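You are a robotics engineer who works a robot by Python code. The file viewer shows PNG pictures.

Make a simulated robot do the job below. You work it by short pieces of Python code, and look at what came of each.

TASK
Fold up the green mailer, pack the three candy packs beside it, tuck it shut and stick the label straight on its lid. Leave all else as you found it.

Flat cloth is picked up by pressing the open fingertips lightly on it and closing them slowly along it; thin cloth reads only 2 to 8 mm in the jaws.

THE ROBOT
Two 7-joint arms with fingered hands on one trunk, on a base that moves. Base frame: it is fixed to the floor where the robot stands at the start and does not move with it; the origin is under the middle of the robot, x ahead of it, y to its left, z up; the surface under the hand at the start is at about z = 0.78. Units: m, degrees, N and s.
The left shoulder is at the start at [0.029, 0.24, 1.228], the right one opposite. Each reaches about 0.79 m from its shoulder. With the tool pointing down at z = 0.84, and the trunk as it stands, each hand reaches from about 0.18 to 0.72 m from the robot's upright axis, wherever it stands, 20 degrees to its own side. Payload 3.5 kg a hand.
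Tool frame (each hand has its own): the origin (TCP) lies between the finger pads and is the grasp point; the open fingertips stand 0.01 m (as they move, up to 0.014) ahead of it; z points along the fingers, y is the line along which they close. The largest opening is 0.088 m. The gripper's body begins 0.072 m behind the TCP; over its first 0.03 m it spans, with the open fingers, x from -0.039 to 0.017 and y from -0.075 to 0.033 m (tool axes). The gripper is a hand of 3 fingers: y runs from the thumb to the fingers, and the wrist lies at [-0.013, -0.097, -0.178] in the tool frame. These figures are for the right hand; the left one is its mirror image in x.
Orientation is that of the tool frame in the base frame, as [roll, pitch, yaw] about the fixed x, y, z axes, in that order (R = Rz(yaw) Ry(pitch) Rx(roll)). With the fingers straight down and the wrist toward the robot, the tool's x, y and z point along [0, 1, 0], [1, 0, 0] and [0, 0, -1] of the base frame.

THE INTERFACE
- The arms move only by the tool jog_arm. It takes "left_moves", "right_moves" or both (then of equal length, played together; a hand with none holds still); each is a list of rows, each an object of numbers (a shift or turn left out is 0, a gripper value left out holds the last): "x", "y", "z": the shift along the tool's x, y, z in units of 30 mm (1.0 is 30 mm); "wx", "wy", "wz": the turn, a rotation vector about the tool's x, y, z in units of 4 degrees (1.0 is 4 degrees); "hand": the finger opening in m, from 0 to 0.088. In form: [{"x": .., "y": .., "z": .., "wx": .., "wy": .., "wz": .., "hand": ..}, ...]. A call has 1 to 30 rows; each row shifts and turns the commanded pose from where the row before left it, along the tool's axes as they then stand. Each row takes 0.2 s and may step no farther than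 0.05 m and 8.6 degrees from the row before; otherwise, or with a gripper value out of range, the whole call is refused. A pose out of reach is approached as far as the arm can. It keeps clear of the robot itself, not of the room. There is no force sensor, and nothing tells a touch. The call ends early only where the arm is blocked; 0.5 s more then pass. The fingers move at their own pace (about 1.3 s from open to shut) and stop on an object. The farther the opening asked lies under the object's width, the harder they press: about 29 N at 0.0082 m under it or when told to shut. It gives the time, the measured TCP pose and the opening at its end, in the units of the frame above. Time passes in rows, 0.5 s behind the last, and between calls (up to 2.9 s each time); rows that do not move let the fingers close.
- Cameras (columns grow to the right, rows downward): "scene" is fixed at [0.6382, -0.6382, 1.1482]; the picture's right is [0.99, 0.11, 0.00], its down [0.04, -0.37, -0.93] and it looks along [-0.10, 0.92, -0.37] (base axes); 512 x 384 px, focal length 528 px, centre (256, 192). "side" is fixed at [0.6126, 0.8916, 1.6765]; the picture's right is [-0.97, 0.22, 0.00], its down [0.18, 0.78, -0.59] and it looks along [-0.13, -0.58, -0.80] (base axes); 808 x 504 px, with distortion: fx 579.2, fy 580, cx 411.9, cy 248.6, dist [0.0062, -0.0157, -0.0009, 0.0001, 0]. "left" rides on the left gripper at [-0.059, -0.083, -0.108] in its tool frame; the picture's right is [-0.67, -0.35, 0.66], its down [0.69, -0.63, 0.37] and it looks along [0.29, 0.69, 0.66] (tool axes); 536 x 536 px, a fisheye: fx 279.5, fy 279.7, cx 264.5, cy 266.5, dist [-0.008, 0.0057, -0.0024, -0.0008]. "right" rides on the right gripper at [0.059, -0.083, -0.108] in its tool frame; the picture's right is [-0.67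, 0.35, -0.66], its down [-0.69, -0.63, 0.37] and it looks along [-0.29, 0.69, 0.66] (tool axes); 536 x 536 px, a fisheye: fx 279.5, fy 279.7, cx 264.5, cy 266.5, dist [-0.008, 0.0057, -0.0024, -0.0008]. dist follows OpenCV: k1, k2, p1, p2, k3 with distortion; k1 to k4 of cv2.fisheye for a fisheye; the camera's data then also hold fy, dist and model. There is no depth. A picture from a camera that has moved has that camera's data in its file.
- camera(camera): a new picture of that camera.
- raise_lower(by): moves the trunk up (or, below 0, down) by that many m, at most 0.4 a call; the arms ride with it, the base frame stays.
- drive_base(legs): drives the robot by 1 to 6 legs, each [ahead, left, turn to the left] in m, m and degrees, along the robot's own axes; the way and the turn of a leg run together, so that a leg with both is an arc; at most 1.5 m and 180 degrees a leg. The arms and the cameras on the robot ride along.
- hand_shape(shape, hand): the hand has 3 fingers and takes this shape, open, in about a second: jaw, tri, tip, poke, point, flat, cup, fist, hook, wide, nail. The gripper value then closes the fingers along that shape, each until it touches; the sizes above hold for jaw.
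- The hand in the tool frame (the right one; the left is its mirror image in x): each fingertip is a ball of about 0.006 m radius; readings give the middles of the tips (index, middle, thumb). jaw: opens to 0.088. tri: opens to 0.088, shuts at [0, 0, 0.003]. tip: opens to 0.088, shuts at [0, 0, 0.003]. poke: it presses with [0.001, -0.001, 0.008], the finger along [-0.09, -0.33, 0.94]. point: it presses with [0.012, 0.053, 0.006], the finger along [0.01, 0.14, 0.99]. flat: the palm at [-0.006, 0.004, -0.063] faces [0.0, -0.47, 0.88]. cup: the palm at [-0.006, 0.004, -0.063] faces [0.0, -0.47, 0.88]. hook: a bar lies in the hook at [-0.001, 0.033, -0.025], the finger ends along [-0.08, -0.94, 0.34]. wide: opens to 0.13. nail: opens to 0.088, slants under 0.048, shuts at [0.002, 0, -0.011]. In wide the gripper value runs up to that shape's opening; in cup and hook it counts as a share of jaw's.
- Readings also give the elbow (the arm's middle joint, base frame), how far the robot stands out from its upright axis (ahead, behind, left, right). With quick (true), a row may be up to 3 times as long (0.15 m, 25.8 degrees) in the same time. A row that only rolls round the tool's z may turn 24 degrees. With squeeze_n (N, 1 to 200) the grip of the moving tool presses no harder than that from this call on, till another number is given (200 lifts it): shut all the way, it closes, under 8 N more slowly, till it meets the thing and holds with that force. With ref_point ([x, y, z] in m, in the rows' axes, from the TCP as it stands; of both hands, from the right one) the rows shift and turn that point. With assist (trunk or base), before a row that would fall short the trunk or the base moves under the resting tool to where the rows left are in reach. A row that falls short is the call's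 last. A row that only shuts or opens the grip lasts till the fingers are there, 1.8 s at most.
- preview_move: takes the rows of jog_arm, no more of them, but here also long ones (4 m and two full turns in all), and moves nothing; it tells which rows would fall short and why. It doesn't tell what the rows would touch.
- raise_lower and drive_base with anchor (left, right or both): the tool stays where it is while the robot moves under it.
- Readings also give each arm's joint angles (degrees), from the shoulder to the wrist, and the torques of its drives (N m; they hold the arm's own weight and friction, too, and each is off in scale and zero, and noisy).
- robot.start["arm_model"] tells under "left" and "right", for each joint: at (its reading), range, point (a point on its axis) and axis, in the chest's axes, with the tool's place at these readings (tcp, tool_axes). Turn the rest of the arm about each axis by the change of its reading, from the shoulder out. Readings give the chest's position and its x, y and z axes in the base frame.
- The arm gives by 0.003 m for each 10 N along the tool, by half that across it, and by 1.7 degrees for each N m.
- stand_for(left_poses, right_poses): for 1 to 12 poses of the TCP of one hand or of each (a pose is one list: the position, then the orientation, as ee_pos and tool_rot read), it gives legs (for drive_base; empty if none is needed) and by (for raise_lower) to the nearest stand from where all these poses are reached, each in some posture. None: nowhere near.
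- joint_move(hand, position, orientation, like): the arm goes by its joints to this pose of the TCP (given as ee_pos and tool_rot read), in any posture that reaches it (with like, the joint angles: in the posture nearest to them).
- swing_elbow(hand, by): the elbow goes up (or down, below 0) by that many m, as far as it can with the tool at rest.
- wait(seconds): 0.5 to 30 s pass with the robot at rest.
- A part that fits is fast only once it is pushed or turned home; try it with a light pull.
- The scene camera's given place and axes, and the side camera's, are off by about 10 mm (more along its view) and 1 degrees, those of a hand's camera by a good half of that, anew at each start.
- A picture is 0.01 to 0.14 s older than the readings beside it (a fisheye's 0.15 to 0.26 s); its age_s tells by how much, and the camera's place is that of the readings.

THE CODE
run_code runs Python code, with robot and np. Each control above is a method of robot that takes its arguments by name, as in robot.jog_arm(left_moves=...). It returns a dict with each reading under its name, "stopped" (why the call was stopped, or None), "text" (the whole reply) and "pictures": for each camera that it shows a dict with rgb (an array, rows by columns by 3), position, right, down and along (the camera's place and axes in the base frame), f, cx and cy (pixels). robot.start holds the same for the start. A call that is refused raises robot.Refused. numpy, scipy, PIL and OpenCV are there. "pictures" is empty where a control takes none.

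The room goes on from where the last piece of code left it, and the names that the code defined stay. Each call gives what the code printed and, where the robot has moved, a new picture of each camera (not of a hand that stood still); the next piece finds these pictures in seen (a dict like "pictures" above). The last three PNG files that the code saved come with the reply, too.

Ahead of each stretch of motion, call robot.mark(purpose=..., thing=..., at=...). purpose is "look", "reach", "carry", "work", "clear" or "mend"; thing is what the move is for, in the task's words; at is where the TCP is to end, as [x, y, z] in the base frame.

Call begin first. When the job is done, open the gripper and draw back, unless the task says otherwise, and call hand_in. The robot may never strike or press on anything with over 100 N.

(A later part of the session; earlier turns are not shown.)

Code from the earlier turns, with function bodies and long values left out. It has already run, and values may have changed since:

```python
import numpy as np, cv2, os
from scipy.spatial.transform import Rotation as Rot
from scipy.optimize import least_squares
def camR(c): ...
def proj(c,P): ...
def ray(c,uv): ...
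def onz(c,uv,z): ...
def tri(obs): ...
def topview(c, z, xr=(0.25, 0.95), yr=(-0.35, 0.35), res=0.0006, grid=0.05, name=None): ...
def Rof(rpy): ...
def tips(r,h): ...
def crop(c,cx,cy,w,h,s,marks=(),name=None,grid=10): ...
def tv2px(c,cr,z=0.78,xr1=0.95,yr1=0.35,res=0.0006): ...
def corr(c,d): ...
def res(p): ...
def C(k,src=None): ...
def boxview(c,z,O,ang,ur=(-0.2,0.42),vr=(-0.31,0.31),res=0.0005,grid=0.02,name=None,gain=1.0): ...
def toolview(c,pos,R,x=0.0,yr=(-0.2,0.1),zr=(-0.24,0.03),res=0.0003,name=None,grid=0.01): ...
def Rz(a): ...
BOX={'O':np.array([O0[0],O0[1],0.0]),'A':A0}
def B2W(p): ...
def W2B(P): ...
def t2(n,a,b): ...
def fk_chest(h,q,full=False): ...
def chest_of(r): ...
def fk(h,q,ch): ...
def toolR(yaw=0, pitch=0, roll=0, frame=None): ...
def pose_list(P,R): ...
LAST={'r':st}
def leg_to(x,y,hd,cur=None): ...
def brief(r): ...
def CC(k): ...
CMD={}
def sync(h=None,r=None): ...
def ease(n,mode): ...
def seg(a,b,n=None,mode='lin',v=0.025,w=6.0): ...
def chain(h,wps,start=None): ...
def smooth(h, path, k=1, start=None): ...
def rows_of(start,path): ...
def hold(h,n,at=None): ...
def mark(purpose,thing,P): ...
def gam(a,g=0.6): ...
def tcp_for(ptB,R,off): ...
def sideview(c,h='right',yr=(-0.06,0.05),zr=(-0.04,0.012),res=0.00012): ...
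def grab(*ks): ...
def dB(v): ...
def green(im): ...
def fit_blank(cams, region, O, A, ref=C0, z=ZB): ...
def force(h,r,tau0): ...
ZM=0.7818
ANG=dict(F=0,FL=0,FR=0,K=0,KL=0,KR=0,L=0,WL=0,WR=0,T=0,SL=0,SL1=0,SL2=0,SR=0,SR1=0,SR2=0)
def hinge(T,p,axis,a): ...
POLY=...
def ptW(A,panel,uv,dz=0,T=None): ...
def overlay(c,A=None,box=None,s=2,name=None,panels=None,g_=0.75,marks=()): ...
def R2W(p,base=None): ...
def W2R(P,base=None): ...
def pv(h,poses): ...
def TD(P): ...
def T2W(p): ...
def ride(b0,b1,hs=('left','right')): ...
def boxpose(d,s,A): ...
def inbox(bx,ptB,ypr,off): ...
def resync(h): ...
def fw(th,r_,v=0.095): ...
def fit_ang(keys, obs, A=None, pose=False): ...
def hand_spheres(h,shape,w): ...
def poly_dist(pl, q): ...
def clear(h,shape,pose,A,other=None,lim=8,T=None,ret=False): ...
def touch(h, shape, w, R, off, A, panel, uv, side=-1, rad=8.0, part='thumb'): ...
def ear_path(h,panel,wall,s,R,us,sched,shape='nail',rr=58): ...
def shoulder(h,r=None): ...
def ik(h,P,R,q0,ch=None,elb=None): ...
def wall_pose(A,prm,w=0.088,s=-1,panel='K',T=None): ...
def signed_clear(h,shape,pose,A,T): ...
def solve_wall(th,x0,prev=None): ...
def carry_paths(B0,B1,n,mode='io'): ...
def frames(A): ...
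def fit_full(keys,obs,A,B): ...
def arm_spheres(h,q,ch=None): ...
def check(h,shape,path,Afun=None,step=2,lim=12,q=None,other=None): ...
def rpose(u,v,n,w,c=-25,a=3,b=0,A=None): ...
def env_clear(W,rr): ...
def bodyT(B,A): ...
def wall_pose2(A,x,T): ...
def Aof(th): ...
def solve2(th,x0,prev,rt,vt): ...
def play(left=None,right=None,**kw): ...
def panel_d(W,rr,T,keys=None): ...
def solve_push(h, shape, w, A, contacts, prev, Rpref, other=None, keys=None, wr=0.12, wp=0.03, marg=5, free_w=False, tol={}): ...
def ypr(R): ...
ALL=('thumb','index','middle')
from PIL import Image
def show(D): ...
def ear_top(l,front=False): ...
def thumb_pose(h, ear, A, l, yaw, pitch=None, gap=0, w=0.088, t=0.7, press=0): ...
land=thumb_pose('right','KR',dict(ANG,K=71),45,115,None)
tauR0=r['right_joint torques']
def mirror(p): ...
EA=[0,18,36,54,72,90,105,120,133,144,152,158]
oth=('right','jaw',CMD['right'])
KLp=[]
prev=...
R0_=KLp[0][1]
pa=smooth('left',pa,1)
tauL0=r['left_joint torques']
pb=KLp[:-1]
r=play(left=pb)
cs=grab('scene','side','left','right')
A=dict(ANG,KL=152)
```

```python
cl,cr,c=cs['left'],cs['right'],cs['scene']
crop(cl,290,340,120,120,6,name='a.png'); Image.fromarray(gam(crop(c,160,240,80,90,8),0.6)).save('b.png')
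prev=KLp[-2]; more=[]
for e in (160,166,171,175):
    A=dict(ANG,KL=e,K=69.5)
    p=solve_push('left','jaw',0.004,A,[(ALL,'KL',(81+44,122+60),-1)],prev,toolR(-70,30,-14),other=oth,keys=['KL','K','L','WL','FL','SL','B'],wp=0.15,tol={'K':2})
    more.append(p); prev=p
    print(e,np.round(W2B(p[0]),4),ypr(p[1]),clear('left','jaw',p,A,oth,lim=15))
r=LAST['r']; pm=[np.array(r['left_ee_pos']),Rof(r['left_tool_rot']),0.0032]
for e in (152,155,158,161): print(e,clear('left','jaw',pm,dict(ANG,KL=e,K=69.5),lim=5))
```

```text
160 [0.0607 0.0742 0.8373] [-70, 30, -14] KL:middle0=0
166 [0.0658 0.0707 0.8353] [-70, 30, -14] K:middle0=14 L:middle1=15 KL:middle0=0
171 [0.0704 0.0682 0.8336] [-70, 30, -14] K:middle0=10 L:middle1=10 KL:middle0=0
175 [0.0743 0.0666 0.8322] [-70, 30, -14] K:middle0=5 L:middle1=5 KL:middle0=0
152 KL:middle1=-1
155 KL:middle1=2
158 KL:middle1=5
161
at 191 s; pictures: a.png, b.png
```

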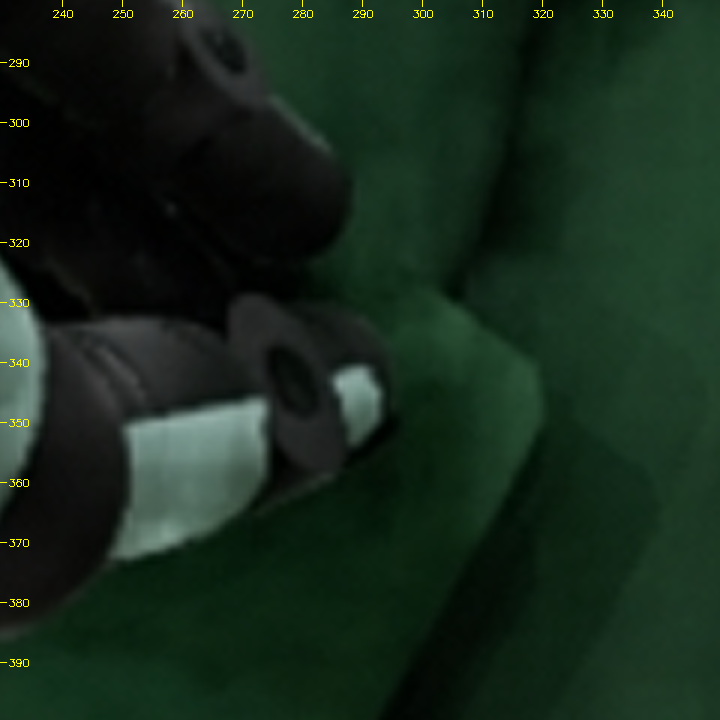

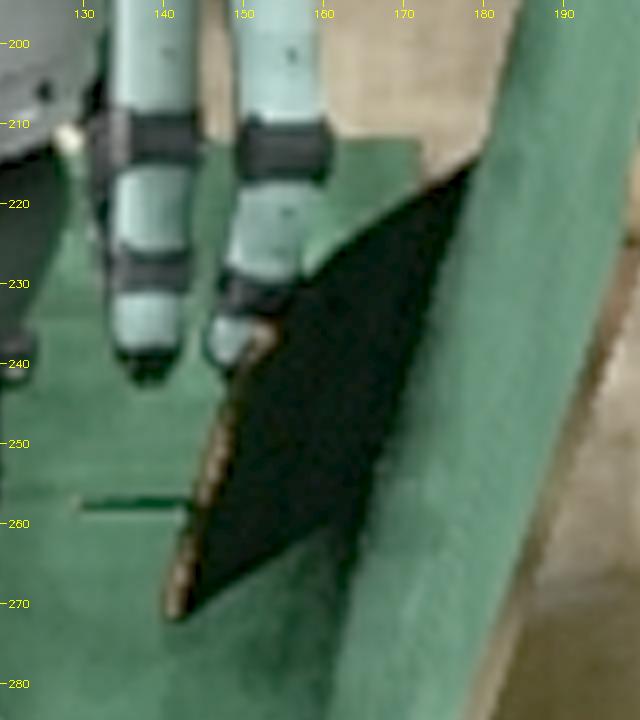

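```python
mark('work','left back ear of the green mailer',more[2][0])
r=play(left=more[:3])
print(force('left',r,tauL0),force('right',r,tauR0))
cs=grab('scene','left'); A=dict(ANG,KL=171,K=69.5)
overlay(cs['scene'],A,box=(100,180,220,300),s=7,name='a.png',panels=['KL','K'])
overlay(cs['left'],A,box=(120,180,400,480),s=3,name='b.png',panels=['KL','K'],g_=0.6)
```

```text
t 191.6 stopped None base [-0.0577, -0.2051, 12.7]
  left B [0.0733 0.0711 0.8323] [150.0, 14.2, 30.2] w 0.0038 jaw q [43.0, 38.7, -41.7, 79.7, 128.2, -53.0, -43.4] elb [-0.2037  0.381   0.9733]
  right B [ 0.0542 -0.1025  0.8281] [-131.1, 0.3, -144.9] w 0.0808 jaw q [64.2, 25.7, -59.7, 85.9, 96.3, -125.6, -3.2] elb [-0.093  -0.2917  1.0194]
  err left [ 2.9  2.8 -1.3] [-0.1 -0.  -0.2] tipsB [[0.0723, 0.0611, 0.8344], [0.0845, 0.0664, 0.8315], [0.0704, 0.0764, 0.8267]]
[-1.7467  4.1264  2.6048] [-0.6022 -1.4554 21.6228]
at 193 s; pictures: scene, right, left, side, a.png, b.png
```

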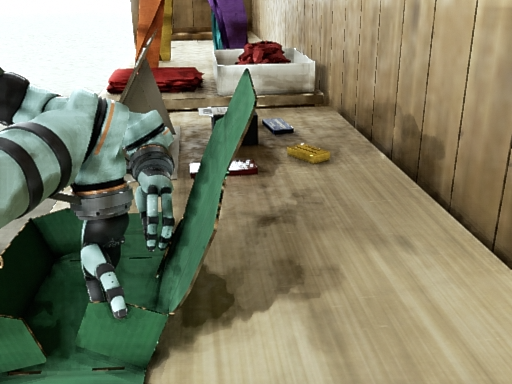

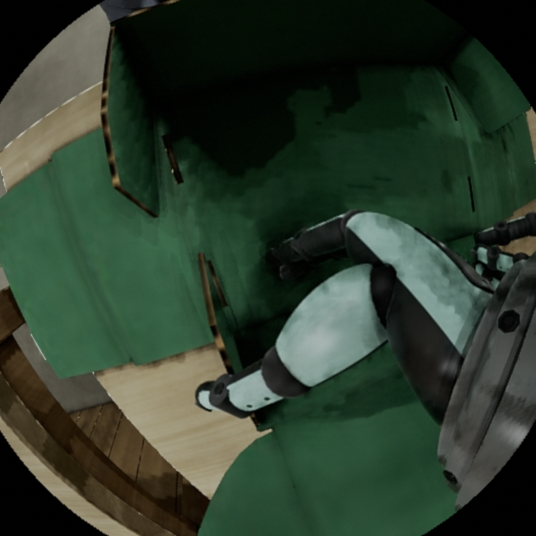

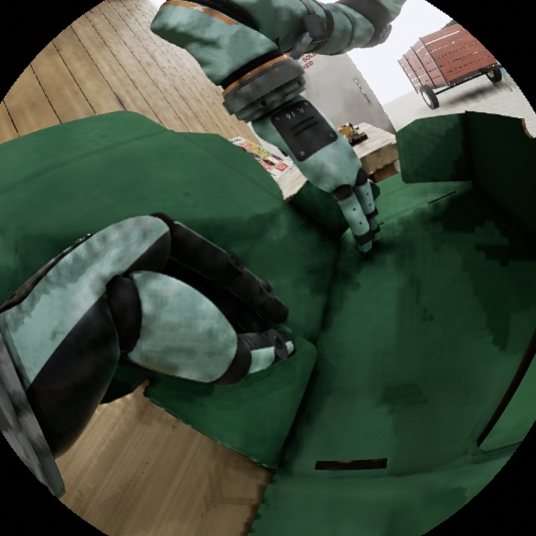

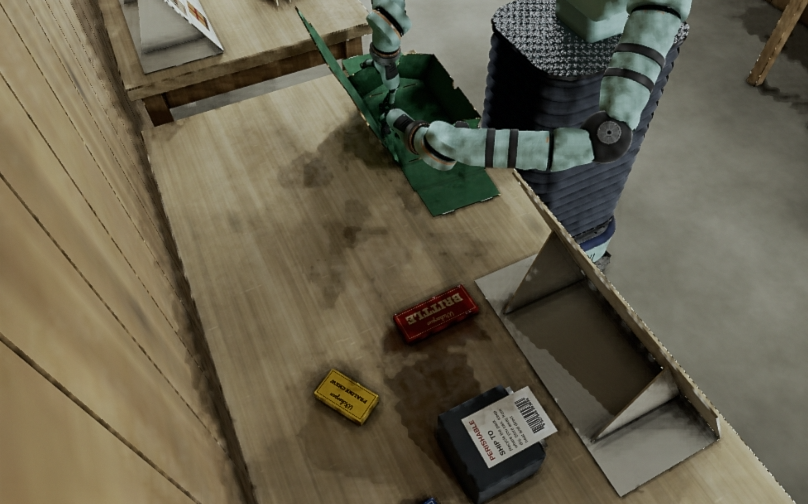

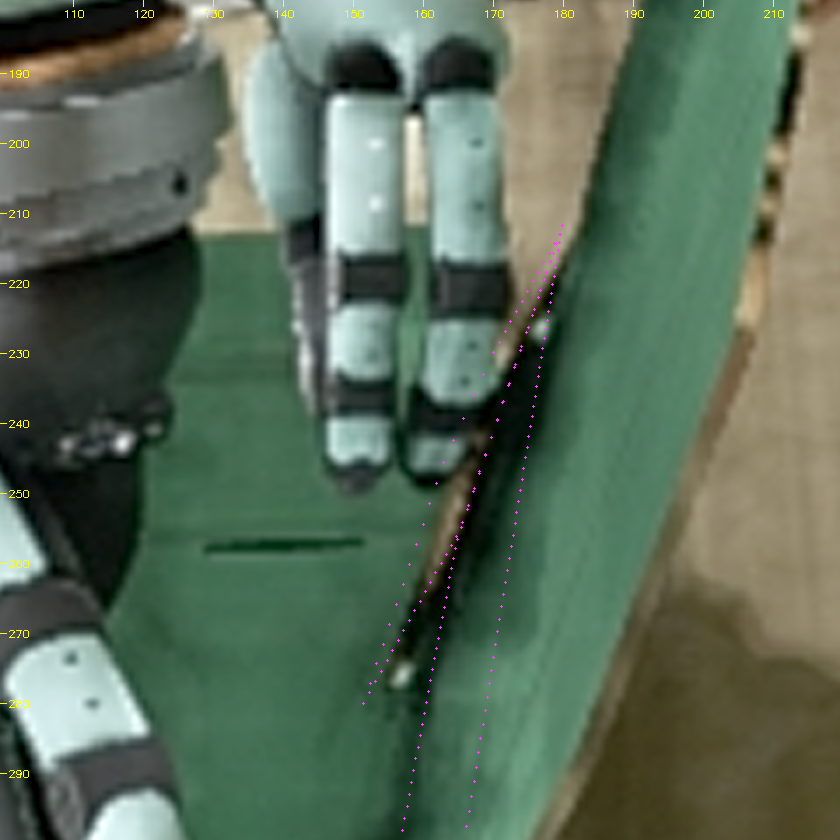

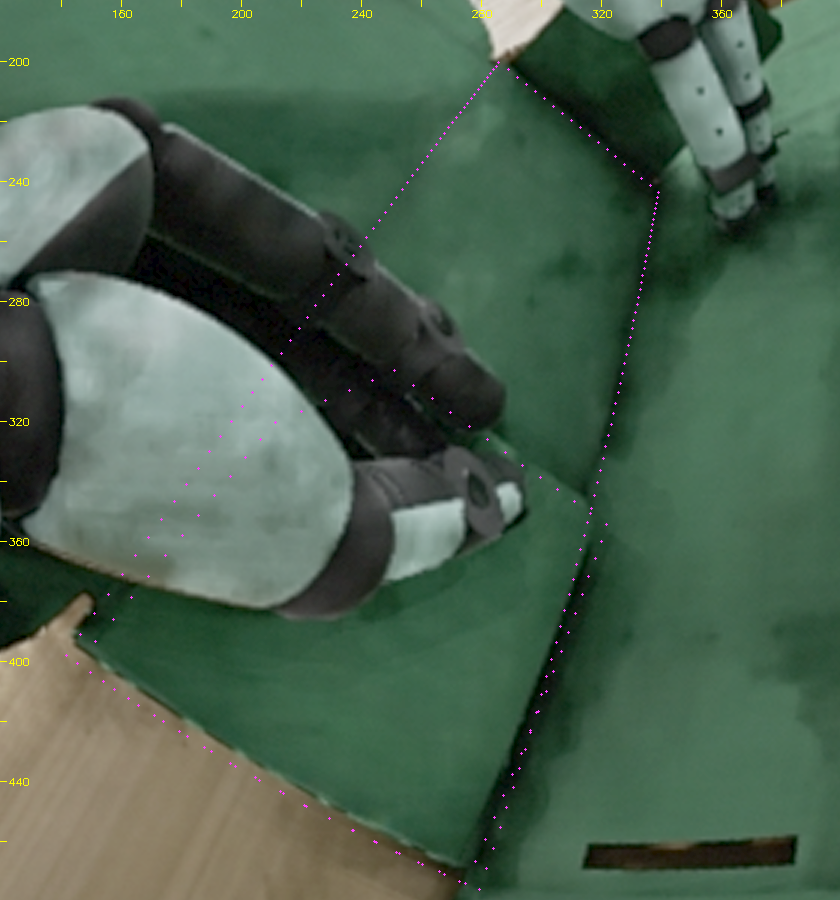

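```python
BOX_keep=dict(BOX)
print([np.round(W2B(T2W([d,-0.432,0.78])),4) for d in (0.212,0.3,0.4)])
ANG.update(K=66,KR=85,KL=88,L=0)
# left: let the ear back, slip off its tip, press the base
Rh=toolR(-50,-8)
holdL=[B2W([-0.002,0.045,0.7923]),Rh,0.004]
pl=chain('left',[(KLp[10][0],KLp[10][1],0.004,dict(n=1)),(B2W([0.036,0.085,0.841]),toolR(-70,27,-11),0.004,dict(n=1)),(B2W([0.022,0.094,0.843]),toolR(-70,23,-8),0.004,dict(n=1)),(B2W([0.010,0.100,0.843]),toolR(-69,18,-5),0.004,dict(n=1)),
  (B2W([0.0,0.094,0.840]),toolR(-67,12,-2),0.004,dict(n=1)),(B2W([-0.002,0.055,0.812]),toolR(-54,-4),0.004,dict(n=3)),(holdL[0]+[0,0,0.004],Rh,0.004,dict(n=1)),(holdL[0]+[0,0,-0.005],Rh,0.004,dict(n=2))])
for i,p in enumerate(pl):
    e=next((e for e in range(88,175,2) if all(clear('left','jaw',p,dict(ANG,KL=e2),ret=True)['KL'][1]>0 for e2 in range(e,min(e+30,170),6))),None)
    print(i,e,clear('left','jaw',p,dict(ANG,KL=e or 170),oth,lim=12))
# right
def fpose(x,z,u,yaw,pitch,w=0.088,h='right',sv=-1,roll=0):
    n,Cn,rr=hand_spheres(h,'jaw',w); tip=(Cn[int(np.argmax(n=='index0'))]+Cn[int(np.argmax(n=='middle0'))])/2
    R=toolR(yaw,pitch,roll); return [B2W([u/1000,sv*(125+x)/1000,ZM+z/1000])-R@tip,R,w]
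under=fpose(146,-24,-35,52,35)
a0=fpose(178,-12,-50,52,35); a1=fpose(170,45,-45,58,27); a2=fpose(85,112,-5,80,-2); a3=fpose(-30,100,35,108,-38)
pr=chain('right',[(land[0]+[0,0,0.012],land[1],0.088,dict(n=1)),(land[0]+dB([-0.005,0.002,0.06]) if False else B2W(W2B(land[0])+[-0.005,0.004,0.06]),toolR(112,-44),0.088,dict(n=2)),(*a3,dict(n=1)),(*a2,dict(n=5)),(*a1,dict(n=5)),(*a0,dict(n=3)),(*under,dict(n=2))])
pr=smooth('right',pr,1)
check('right','jaw',pr,step=1,other=('left','jaw',holdL),lim=15)
```

```text
[array([-0.1082, -0.248 ,  0.78  ]), array([-0.0203, -0.2434,  0.78  ]), array([ 0.0796, -0.2382,  0.78  ])]
0 150 KL:middle0=2
1 136 KL:middle0=2
2 124 KL:middle1=1
3 88 
4 88 FL:thumb1=9
5 88 
6 88 
7 88 
8 88 B:middle0=3 table:middle0=6
9 88 B:middle0=-1 table:middle0=2
10 88 B:index0=-6 table:middle0=-3
0 [66, 27, -59, 87, 99, -127, -2]  B:middle0=14 KR:thumb0=9 
1 [68, 29, -59, 89, 105, -128, 1]   
2 [69, 32, -57, 92, 110, -128, 3]   
3 [68, 38, -53, 97, 114, -126, 4]   
4 [62, 44, -46, 102, 115, -121, 3]   
5 [53, 50, -38, 107, 114, -115, 1]   
6 [44, 54, -30, 111, 114, -109, -3]   
7 [34, 57, -20, 113, 115, -103, -7]   
8 [23, 57, -11, 114, 116, -98, -12]   
9 [13, 55, -2, 114, 115, -93, -18]   
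10 [5, 50, 5, 114, 114, -89, -25]   
11 [-2, 44, 10, 112, 115, -86, -33]    next:thumb0=12
12 [-7, 39, 15, 110, 117, -85, -41]   
13 [-10, 33, 18, 106, 120, -84, -48]   
14 [-11, 29, 20, 102, 122, -83, -54]   
15 [-11, 25, 21, 98, 123, -83, -60]  SR2:index0=13  next:middle2=12
16 [-11, 22, 21, 95, 123, -83, -64]  SR2:index0=11  next:middle2=12
17 [-10, 20, 21, 94, 121, -82, -65]  SR2:index0=7  next:palm=14
18 [-9, 18, 19, 93, 119, -81, -66]  SR2:index1=-4 
18 [-9, 18, 19, 93, 119, -81, -66]  SR2:index1=-4
at 193 s; pictures: none, as the robot has not moved
```

```python
rel=[]; prev=KLp[10]
for e in (156,140,124,109,96):
    p=solve_push('left','jaw',0.004,dict(ANG,KL=e),[(ALL,'KL',(81+47,122+62),-1)],prev,toolR(-70,28-(156-e)*0.2,-12+(156-e)*0.1),keys=['KL','K','L','WL','FL','SL','B'],wp=0.2); rel.append(p); prev=p
b=W2B(rel[-1][0]); print(b,ypr(rel[-1][1]))
tail=chain('left',[(B2W(b+[-0.016,0.010,0.014]),toolR(-68,13,-4),0.004,dict(n=1)),(B2W([0.004,0.128,0.882]),toolR(-64,8,-2),0.004,dict(n=1)),(B2W([0.0,0.085,0.872]),toolR(-58,1),0.004,dict(n=2)),(B2W([-0.002,0.052,0.825]),toolR(-52,-6),0.004,dict(n=2)),(holdL[0]+[0,0,0.005],Rh,0.004,dict(n=2)),(holdL[0]+[0,0,-0.005],Rh,0.004,dict(n=2))],start=rel[-1])
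pl=rel+tail
for i,p in enumerate(pl): print(i,clear('left','jaw',p,dict(ANG,KL=([156,140,124,109,96]+[88]*20)[i]),oth,lim=12))
under=fpose(146,-28,-42,46,35)
a0=fpose(172,0,-58,46,33); a1=fpose(158,52,-62,52,24); a2=fpose(80,112,-15,78,-3); a3=fpose(-30,100,35,108,-38)
pr=chain('right',[(land[0]+[0,0,0.012],land[1],0.088,dict(n=1)),(B2W(W2B(land[0])+[-0.005,0.004,0.06]),toolR(112,-44),0.088,dict(n=2)),(*a3,dict(n=1)),(*a2,dict(n=5)),(*a1,dict(n=5)),(*a0,dict(n=2)),(*under,dict(n=3))])
pr=smooth('right',pr,1)
check('right','jaw',pr,step=1,other=('left','jaw',holdL),lim=22)
```

```text
[0.0401 0.1352 0.8528] [-70, 17, -7]
0 KL:middle0=0
1 KL:middle0=0
2 KL:middle0=-0
3 KL:middle0=-0
4 KL:index0=-0
5 KL:middle0=8
6 
7 
8 
9 
10 
11 
12 B:middle0=4 table:middle0=7
13 B:middle0=-1 table:middle0=2
14 B:index0=-6 table:middle0=-3
0 [66, 27, -59, 87, 99, -127, -2]  B:middle0=14 KR:thumb0=9 table:middle0=17 
1 [68, 29, -59, 89, 105, -128, 1]   
2 [69, 32, -57, 92, 110, -128, 3]   
3 [68, 38, -53, 97, 114, -126, 4]   
4 [62, 45, -46, 103, 115, -121, 4]  KR:middle0=17 
5 [54, 50, -39, 108, 114, -115, 3]  KR:middle0=19 
6 [44, 54, -30, 113, 113, -109, 0]   
7 [34, 58, -21, 116, 114, -102, -4]   
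8 [22, 58, -11, 118, 114, -96, -8]   
9 [11, 55, -2, 119, 111, -91, -13]   
10 [2, 50, 5, 120, 109, -87, -19]   
11 [-6, 44, 11, 120, 108, -83, -26]   
12 [-12, 38, 16, 119, 108, -80, -33]   
13 [-16, 31, 19, 116, 111, -77, -42]   
14 [-17, 25, 20, 111, 113, -76, -51]  SR2:index0=20 
15 [-16, 20, 21, 105, 115, -76, -59]  SR2:index0=4 
16 [-15, 18, 21, 102, 116, -76, -63]  SR2:index0=2 
17 [-14, 16, 21, 100, 115, -75, -65]  SR2:index1=-1 
18 [-13, 14, 20, 98, 114, -75, -67]  SR2:index1=-3 
18 [-13, 14, 20, 98, 114, -75, -67]  SR2:index1=-3
at 193 s; pictures: none, as the robot has not moved
```

```python
under=fpose(149,-28,-42,46,35)
a0=fpose(179,0,-60,46,33); a1=fpose(163,52,-64,52,24)
pr=chain('right',[(land[0]+[0,0,0.012],land[1],0.088,dict(n=1)),(B2W(W2B(land[0])+[-0.005,0.004,0.06]),toolR(112,-44),0.088,dict(n=2)),(*a3,dict(n=1)),(*a2,dict(n=5)),(*a1,dict(n=5)),(*a0,dict(n=2)),(*under,dict(n=3))])
pr=smooth('right',pr,1)
check('right','jaw',pr[12:],step=1,other=('left','jaw',holdL),lim=22,q=[-12,38,16,119,108,-80,-33])
mark('clear','left back ear of the green mailer',pl[6][0])
r=play(left=pl[:7],quiet=True)
mark('reach','right side wall of the green mailer',under[0])
r=play(left=pl[7:],right=hold('right',4)+pr)
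print(force('left',r,tauL0)); tauR0=r['right_joint torques']
cs=grab('scene','side','left','right')
overlay(cs['scene'],s=2,name='a.png')
overlay(cs['right'],s=2,name='b.png',panels=['SR','SR2','F','FR','KR','K'])
overlay(cs['left'],s=2,name='c.png',panels=['SR','SR2','F','FR','KR','K','KL','FL'])
```

```text
0 [-13, 38, 16, 119, 109, -80, -34]   
1 [-16, 31, 19, 116, 112, -78, -42]   
2 [-17, 25, 21, 110, 114, -77, -51]   
3 [-16, 20, 22, 104, 116, -77, -59]  SR2:index0=11 
4 [-15, 18, 22, 101, 117, -77, -63]  SR2:index0=7 
5 [-14, 16, 21, 99, 116, -76, -65]  SR2:index1=4 
6 [-12, 15, 20, 97, 115, -76, -67]  SR2:index1=-1 
6 [-12, 15, 20, 97, 115, -76, -67]  SR2:index1=-1 
t 201.9 stopped None base [-0.0577, -0.2051, 12.7]
  left B [-0.0006  0.0452  0.794 ] [-172.3, 0.0, 49.9] w 0.0043 jaw q [57.3, 40.4, -67.0, 105.1, 68.4, -69.4, 42.9] elb [-0.1536  0.3666  1.0188]
  right B [-0.0741 -0.3036  0.7257] [145.2, 0.1, 146.1] w 0.0812 jaw q [-13.6, 16.5, 18.3, 98.0, 115.5, -72.8, -67.8] elb [-0.456  -0.3511  0.8761]
  err left [1.4 0.2 6.7] [-0.3  0.   0.1] tipsB [[0.0005, 0.0358, 0.7894], [0.0114, 0.0452, 0.7902], [-0.0054, 0.0518, 0.7932]]
  err right [-1.5 -0.8 -1.8] [ 0.2 -0.  -0.1] tipsB [[-0.0488, -0.2707, 0.7524], [-0.0374, -0.2797, 0.7517], [-0.1018, -0.3334, 0.6968]]
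[-3.5904  8.3019 26.1124]
at 204 s; pictures: scene, right, left, side, a.png, b.png, c.png
```

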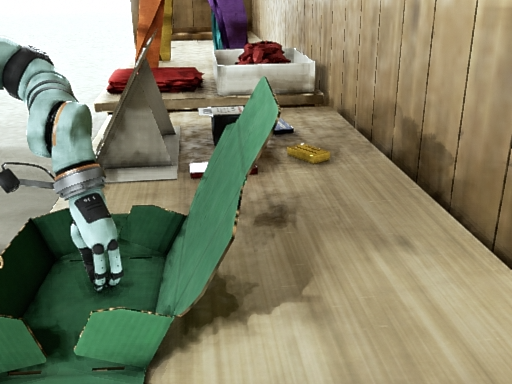

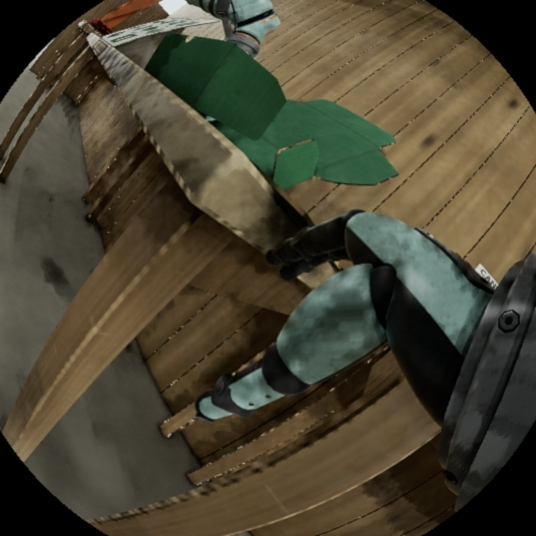

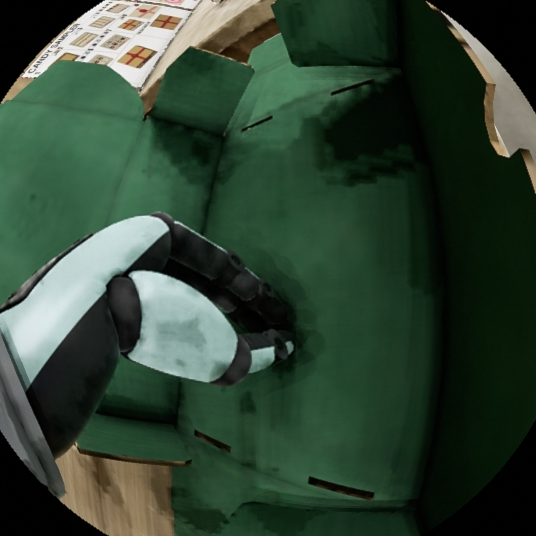

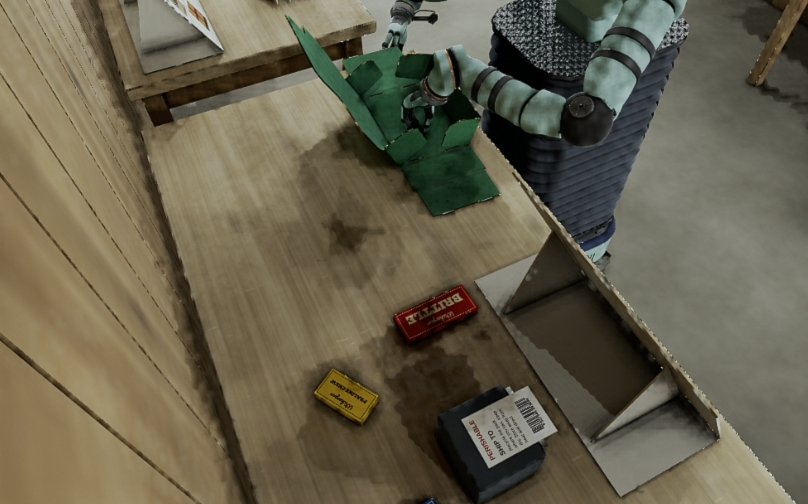

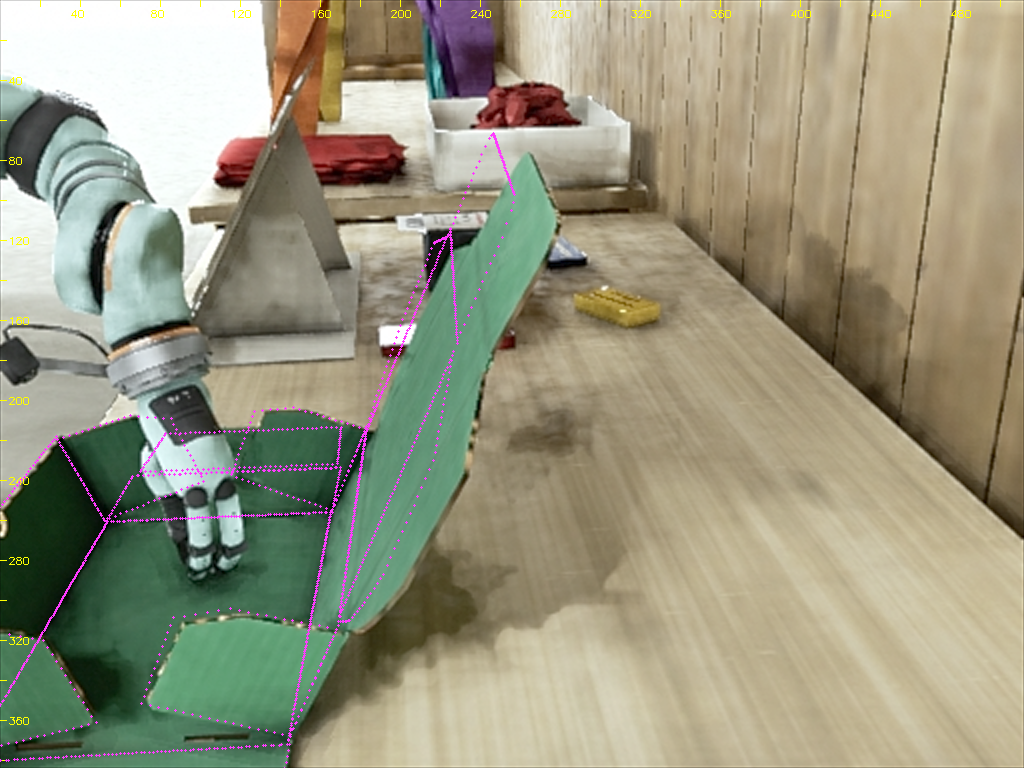

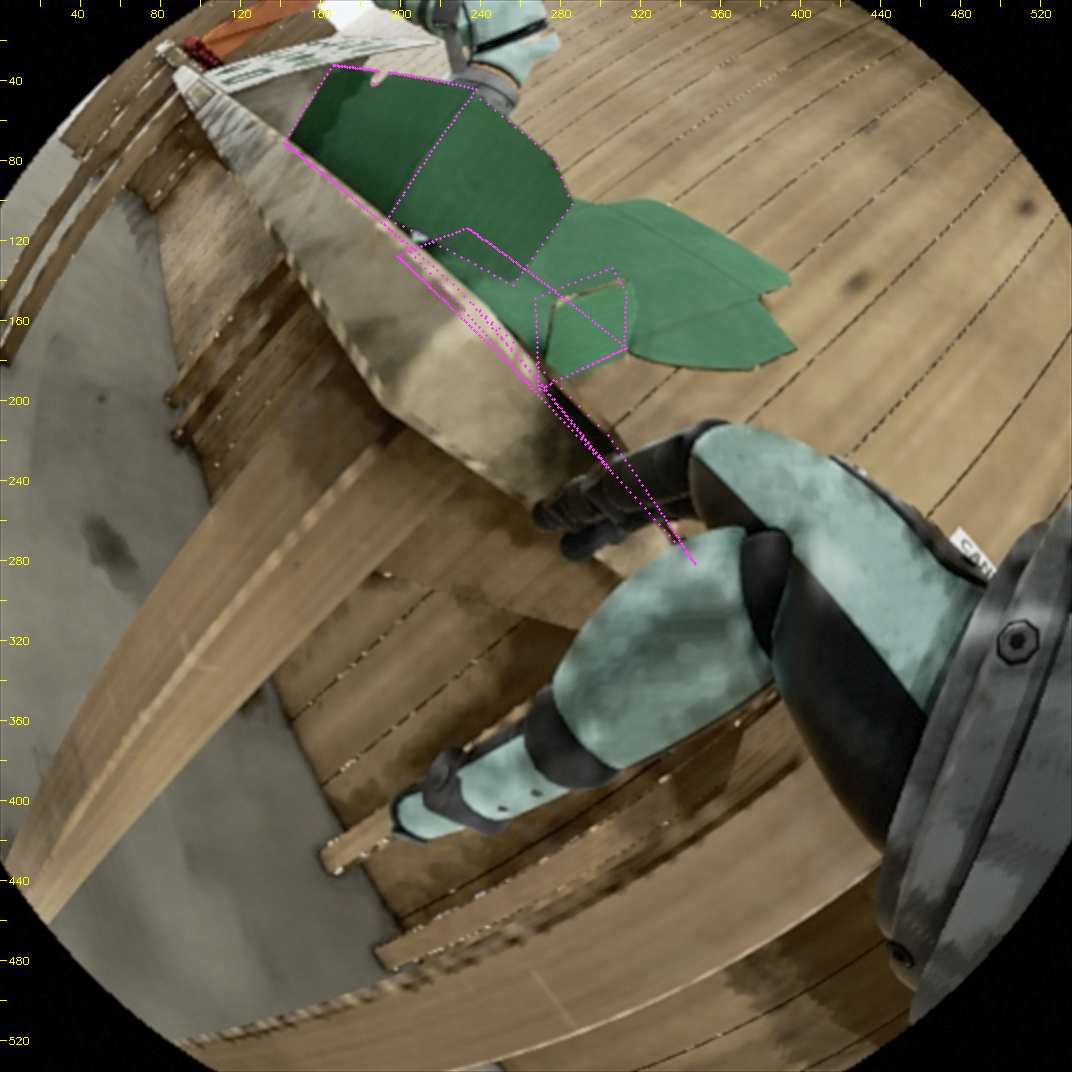

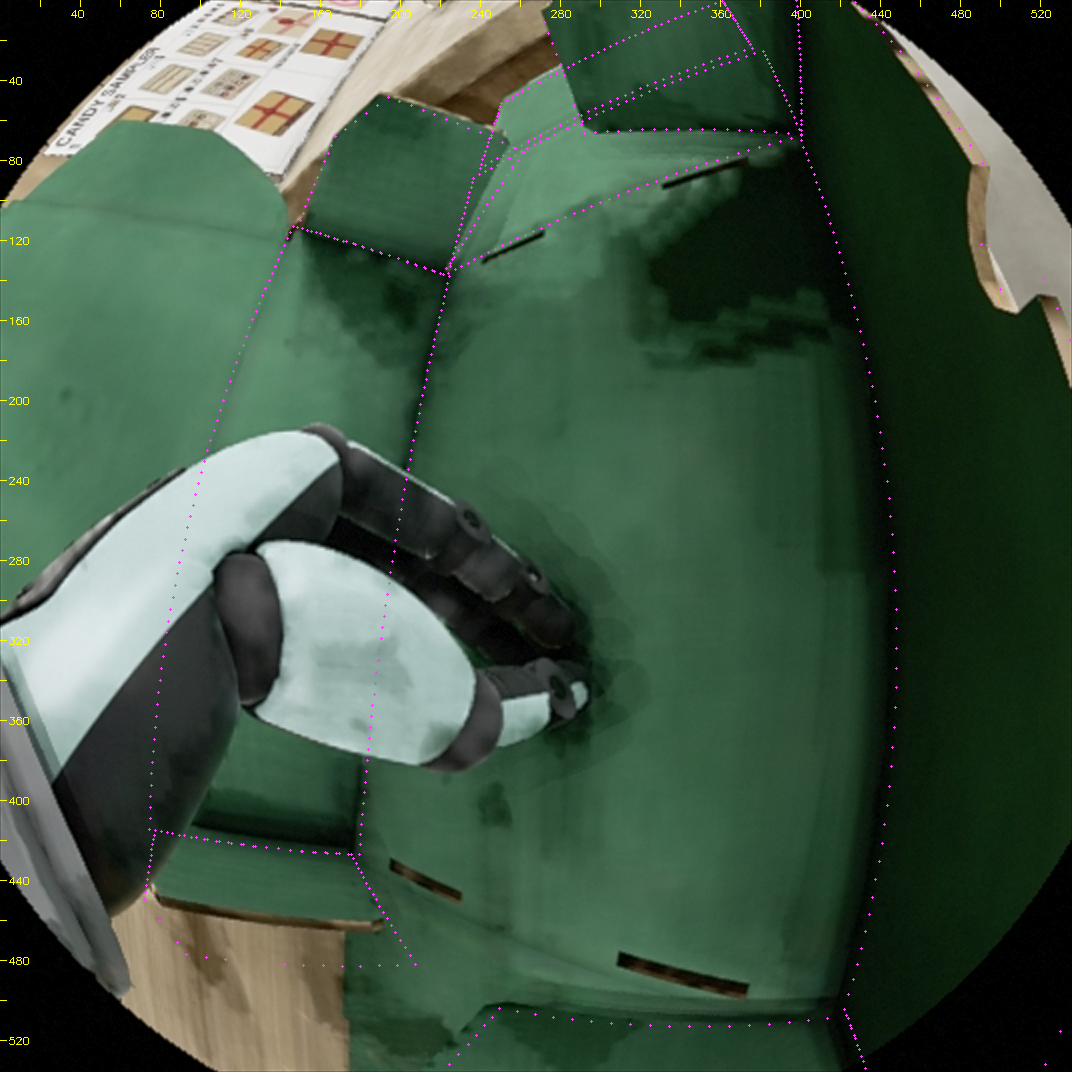

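```python
ANG.update(K=62,KL=94,L=-1,KR=84)
psi=[-5,2,9,16,24,32,40,48,56,64,72,79,85,90]
pr=[]
for a in psi:
    Rr=np.interp(a,[-10,2,20,45,90],[151,146,140,134,126]); f_=np.interp(a,[0,20,80],[0,0.12,1])
    pr.append(fpose(Rr*np.cos(np.radians(a)),Rr*np.sin(np.radians(a)),-42+32*f_,46+44*f_,np.interp(a,[0,40,90],[35,35,32])))
def Aside(p,k=0.12,A0=None,h='right',S='SR'):
    A0=A0 or ANG
    for al in np.arange(100,-1,-1.):
        A=dict(A0,**{S:al,S+'1':k*al,S+'2':k*al}); o=clear(h,'jaw',p,A,ret=True)
        if min(o[S+'2'][1],o[S][1],o[S+'1'][1])<0: return A
    return A
As=[Aside(p) for p in pr]; print([a['SR'] for a in As])
check('right','jaw',pr,lambda i:As[i],step=1,other=('left','jaw',holdL),lim=22)
```

```text
[np.float64(5.0), np.float64(11.0), np.float64(16.0), np.float64(22.0), np.float64(28.0), np.float64(34.0), np.float64(40.0), np.float64(47.0), np.float64(54.0), np.float64(61.0), np.float64(68.0), np.float64(75.0), np.float64(80.0), np.float64(85.0)]
0 [-14, 17, 18, 101, 115, -72, -65]  SR2:index1=-1 
1 [-15, 19, 18, 105, 114, -72, -61]  SR2:index1=-1 
2 [-14, 21, 18, 107, 115, -72, -58]  SR2:index1=-2 
3 [-14, 23, 17, 109, 115, -73, -55]  SR2:index1=-1 
4 [-12, 26, 16, 111, 117, -74, -52]  SR2:index1=-1 
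5 [-9, 30, 14, 110, 121, -77, -49]  SR2:index1=-0 
6 [-5, 33, 12, 109, 124, -80, -48]  SR2:index1=-1 
7 [-1, 36, 10, 108, 127, -83, -46]  SR2:index0=-0 
8 [3, 38, 7, 107, 129, -85, -44]  SR2:index0=-1 
9 [8, 40, 3, 105, 132, -88, -43]  SR2:index0=-1 
10 [13, 40, -1, 102, 134, -91, -42]  SR2:middle0=-1 
11 [18, 40, -4, 100, 136, -94, -42]  SR2:middle0=-1 
12 [19, 39, -5, 100, 134, -93, -41]  SR2:middle0=-2 
13 [20, 38, -6, 101, 132, -92, -40]  SR2:middle0=-1 
13 [20, 38, -6, 101, 132, -92, -40]  SR2:middle0=-1
at 204 s; pictures: none, as the robot has not moved
```

```python
mark('work','right side wall of the green mailer',pr[-1][0])
r=play(right=pr)
print(force('right',r,tauR0))
ANG.update(SR=85,SR1=10,SR2=10,FR=90,KR=90)
cs=grab('scene','side','left','right')
overlay(cs['scene'],s=2,name='a.png')
overlay(cs['right'],s=2,name='b.png',panels=['SR','SR2','F','K'])
overlay(cs['left'],s=2,name='c.png',panels=['SR','SR2','F','FR','KR','K','KL','FL'])
```

```text
t 208.2 stopped None base [-0.0576, -0.2051, 12.7]
  left B [-0.0007  0.0454  0.7938] [-172.3, 0.1, 50.0] w 0.0043 jaw q [57.1, 40.4, -67.0, 105.0, 68.3, -69.2, 42.8] elb [-0.1592  0.3676  1.0203]
  right B [-0.013  -0.1683  0.8847] [148.2, 0.1, -169.8] w 0.0801 jaw q [19.6, 39.3, -7.1, 101.5, 132.0, -91.1, -40.4] elb [-0.2688 -0.4298  0.9284]
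  err right [-1.  0.  1.] [ 0.2  0.  -0.2] tipsB [[-0.0178, -0.1257, 0.9092], [-0.0045, -0.1246, 0.9079], [-0.0122, -0.2104, 0.858]]
[-3.6021  2.5001 -3.982 ]
at 210 s; pictures: scene, right, side, a.png, b.png, c.png
```

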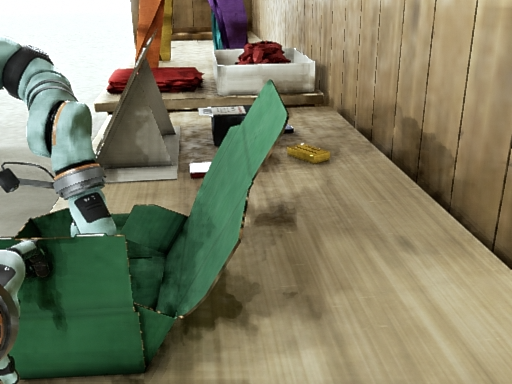

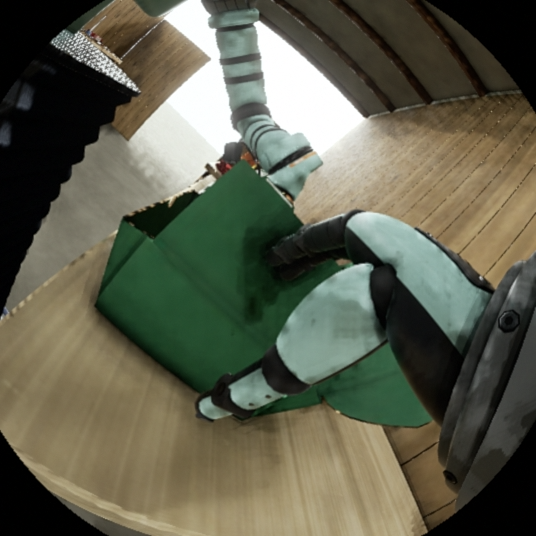

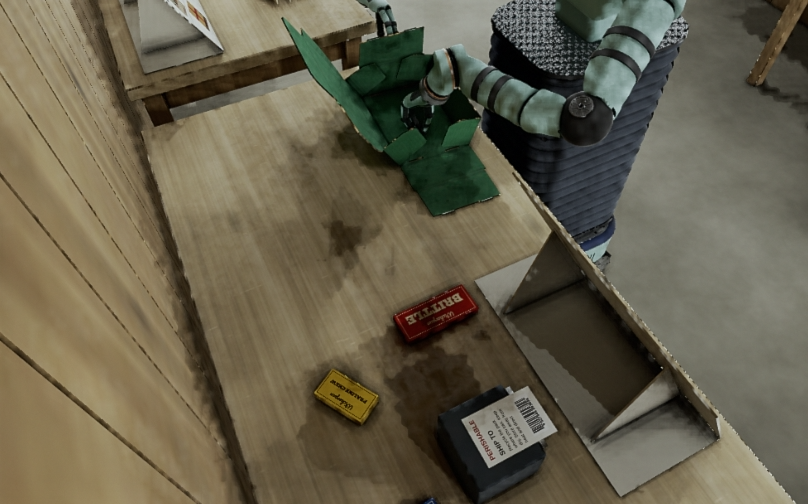

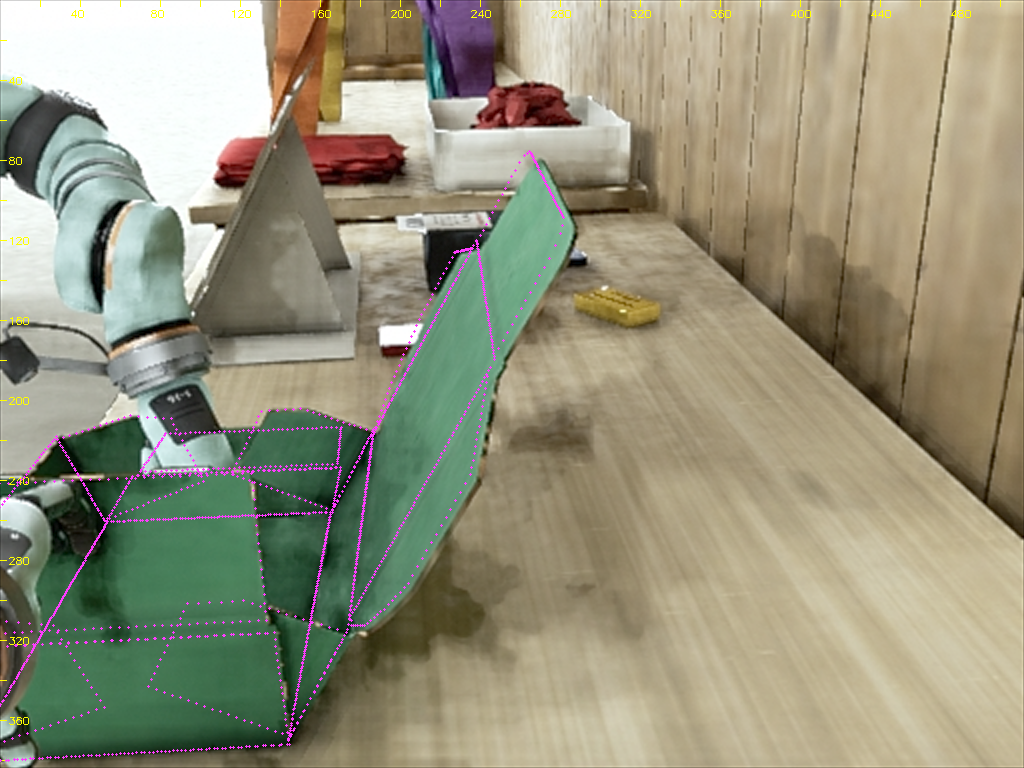

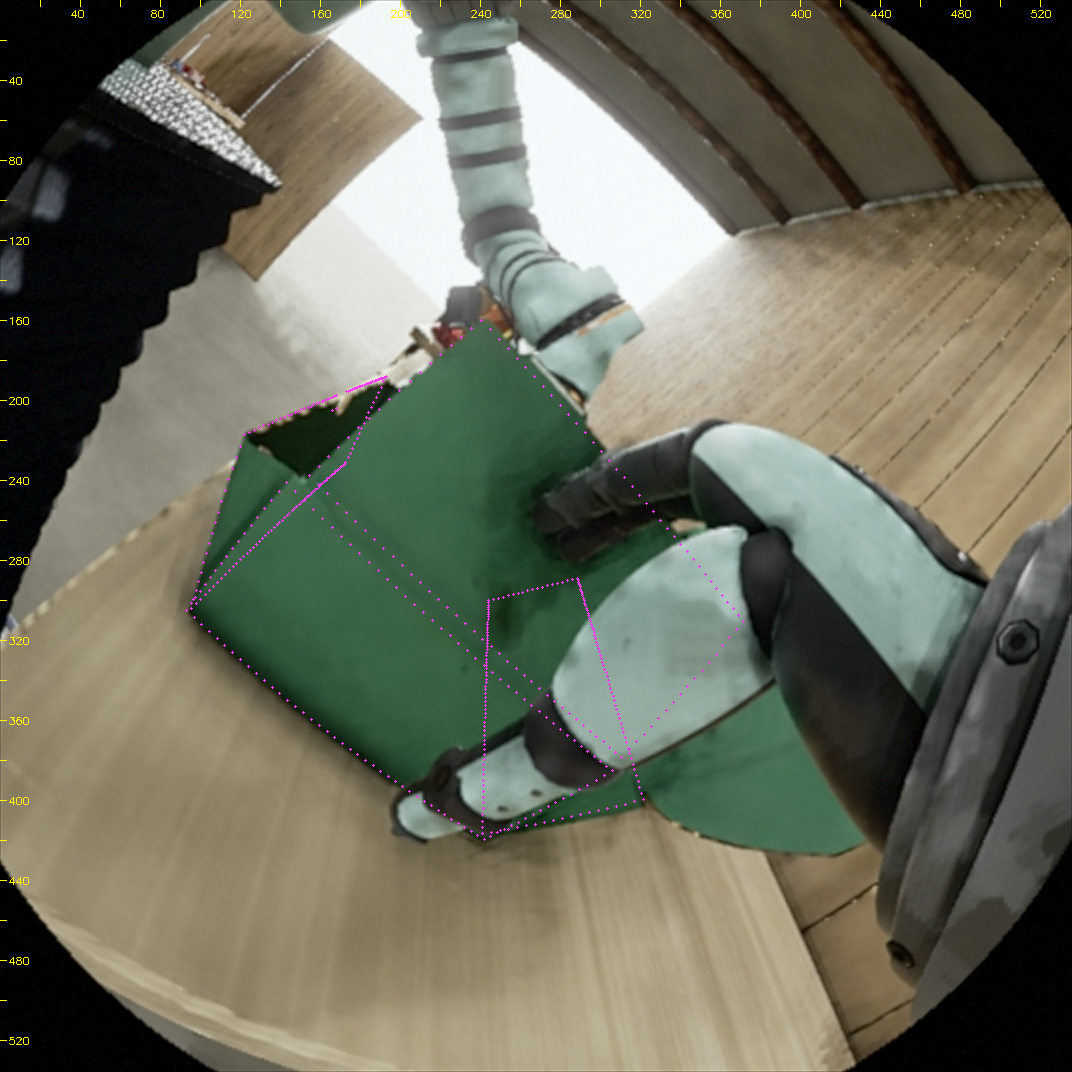

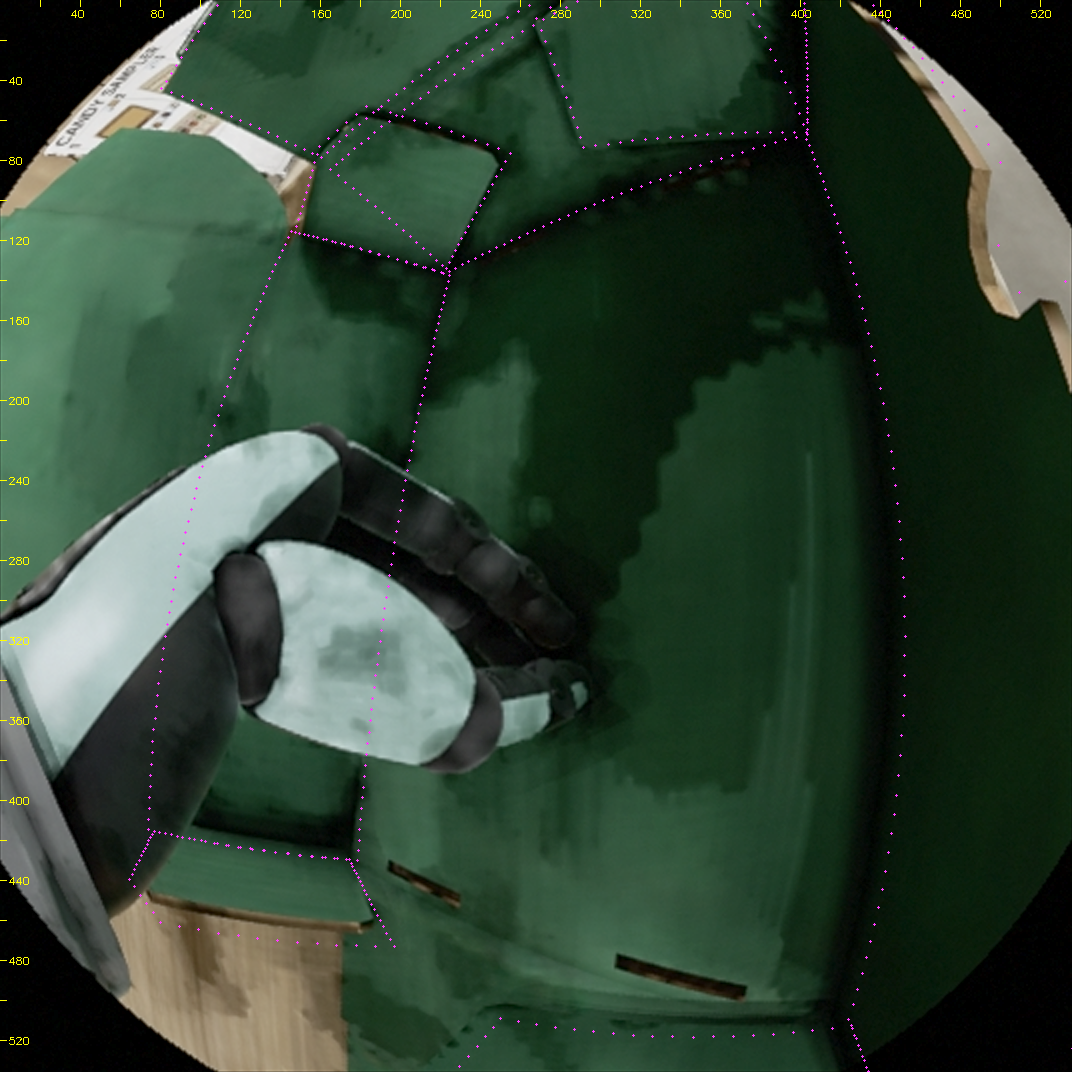

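```python
c,cl,cr=cs['scene'],cs['left'],cs['right']
obs=[(c,'K',(157,-122),(176.5,317)),(c,'T',(385,92),(271,79.5)),(cl,'KL',(138,199),(177,464)),(cl,'KL',(84,199),(186,461)),(c,'KL',(138,199),(133,205.5)),(c,'F',(-155.5,122),(29.5,218.5)),(cr,'F',(-155.5,-122),(122,216)),(c,'SR2',(76,-279),(125,236)),(cl,'SR2',(76,-279),(82,45)),(cr,'SR2',(-75,-279),(241,159)),(cl,'FL',(-137,199),(222,527)),(cl,'FL',(-84,199),(247,502))]
A=fit_ang(['K','L','KL','F','SR','SR2','FL'],obs); 
def dense(h,w,digs):
    n,Cn,rr=hand_spheres(h,'jaw',w); C=[];Rr=[]
    for d in digs:
        idx=np.where([s.startswith(d) for s in n])[0]
        for a,b in zip(idx[:-1],idx[1:]): C.append(np.linspace(Cn[a],Cn[b],4)); Rr.append(np.linspace(rr[a],rr[b],4))
    return np.vstack(C),np.concatenate(Rr)
def edge_contact(p,h,digs,ear,T):
    C,rr=dense(h,p[2],digs); q=(np.c_[W2B(p[0]+C@p[1].T),np.ones(len(C))]@np.linalg.inv(T[ear]).T)[:,:3]*1000
    d=np.hypot(poly_dist(POLY[ear],q[:,:2]),np.maximum(np.abs(q[:,2])-1.5,0))-rr*1000; i=d.argmin(); return d[i],abs(q[i,1])-122,C[i,2]*1000
def two_ear(A,lF,gF,lK,gK,w=None,x0=None,el=12,depth=-17):
    T=frames(A)
    def mk(x): return [B2W(x[:3]/1000),toolR(x[3],0,-(90-el))@Rot.from_euler('z',x[4],degrees=True).as_matrix(),w if w is not None else x[5]/1000]
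    def cross(p,dig,ear):
        C,rr=dense('left',p[2],(dig,)); q=(np.c_[W2B(p[0]+C@p[1].T),np.ones(len(C))]@np.linalg.inv(T[ear]).T)[:,:3]*1000
        o=np.argsort(q[:,2]); f=lambda v:np.interp(0,q[o,2],v[o]); hh=abs(f(q[:,0]))-81; l=f(q[:,1])-122
        return hh-ear_top(l,ear[0]=='F')-f(rr*1000)-0.5,l,f(C[:,2]*1000)
    def f(x):
        p=mk(x); a=cross(p,'thumb','FL'); b=cross(p,'middle','KL')
        e=[a[0]-gF,b[0]-gK,(a[2]+b[2])/2-depth,0.3*(x[3]+5)]
        if lF is not None: e.append(a[1]-lF)
        if lK is not None: e.append(b[1]-lK)
        e.append(0.001*(x[5]-80)); return e
    s=least_squares(f,x0 if x0 is not None else [10,105,865,-5,0,80.]); p=mk(s.x)
    return p,s.x,cross(p,'thumb','FL'),cross(p,'middle','KL')
ANG.update(A)
p,x,a,b=two_ear(dict(ANG,K=87.5,F=88),47,0,49,0); print(np.round(x,1),np.round(a,1),np.round(b,1))
p2,x,a,b=two_ear(dict(ANG,K=87.5),None,3,49,0,w=0.088); print(np.round(x,1),np.round(a,1),np.round(b,1))
check('left','jaw',[p2,p],lambda i:dict(ANG,K=87.5,F=[71,88][i]),step=1,lim=15)
```

```text
{'K': np.float64(77.7), 'L': np.float64(-24.2), 'KL': np.float64(98.5), 'F': np.float64(72.1), 'SR': np.float64(84.7), 'SR2': np.float64(10.4), 'FL': np.float64(96.1)} [-23.3  -7.9  -2.    2.8 -48.4   5.9  51.8  -1.8 -17.8  11.5  -1.3  -0.8   1.1   1.3   0.3   0.3  -1.4  -1.1  -0.8   0.8 -34.5  14.6   6.8 -21.6]
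[ -5.1  98.6 861.9  -5.    8.3  52.2] [  0.   47.  -14.9] [  0.   49.  -19.1]
[-15.2  98.3 868.6  -5.   -1.5  80. ] [  3.   49.8 -15.2] [ -0.   49.  -18.8]
0 [9, 33, -18, 106, 109, -43, 27]  FL:thumb0=2 KL:middle1=0 
1 [9, 26, -13, 99, 118, -50, 9]  FL:thumb0=-0 KL:middle1=0 
1 [9, 26, -13, 99, 118, -50, 9]  FL:thumb0=-0 KL:middle1=0
at 210 s; pictures: none, as the robot has not moved
```

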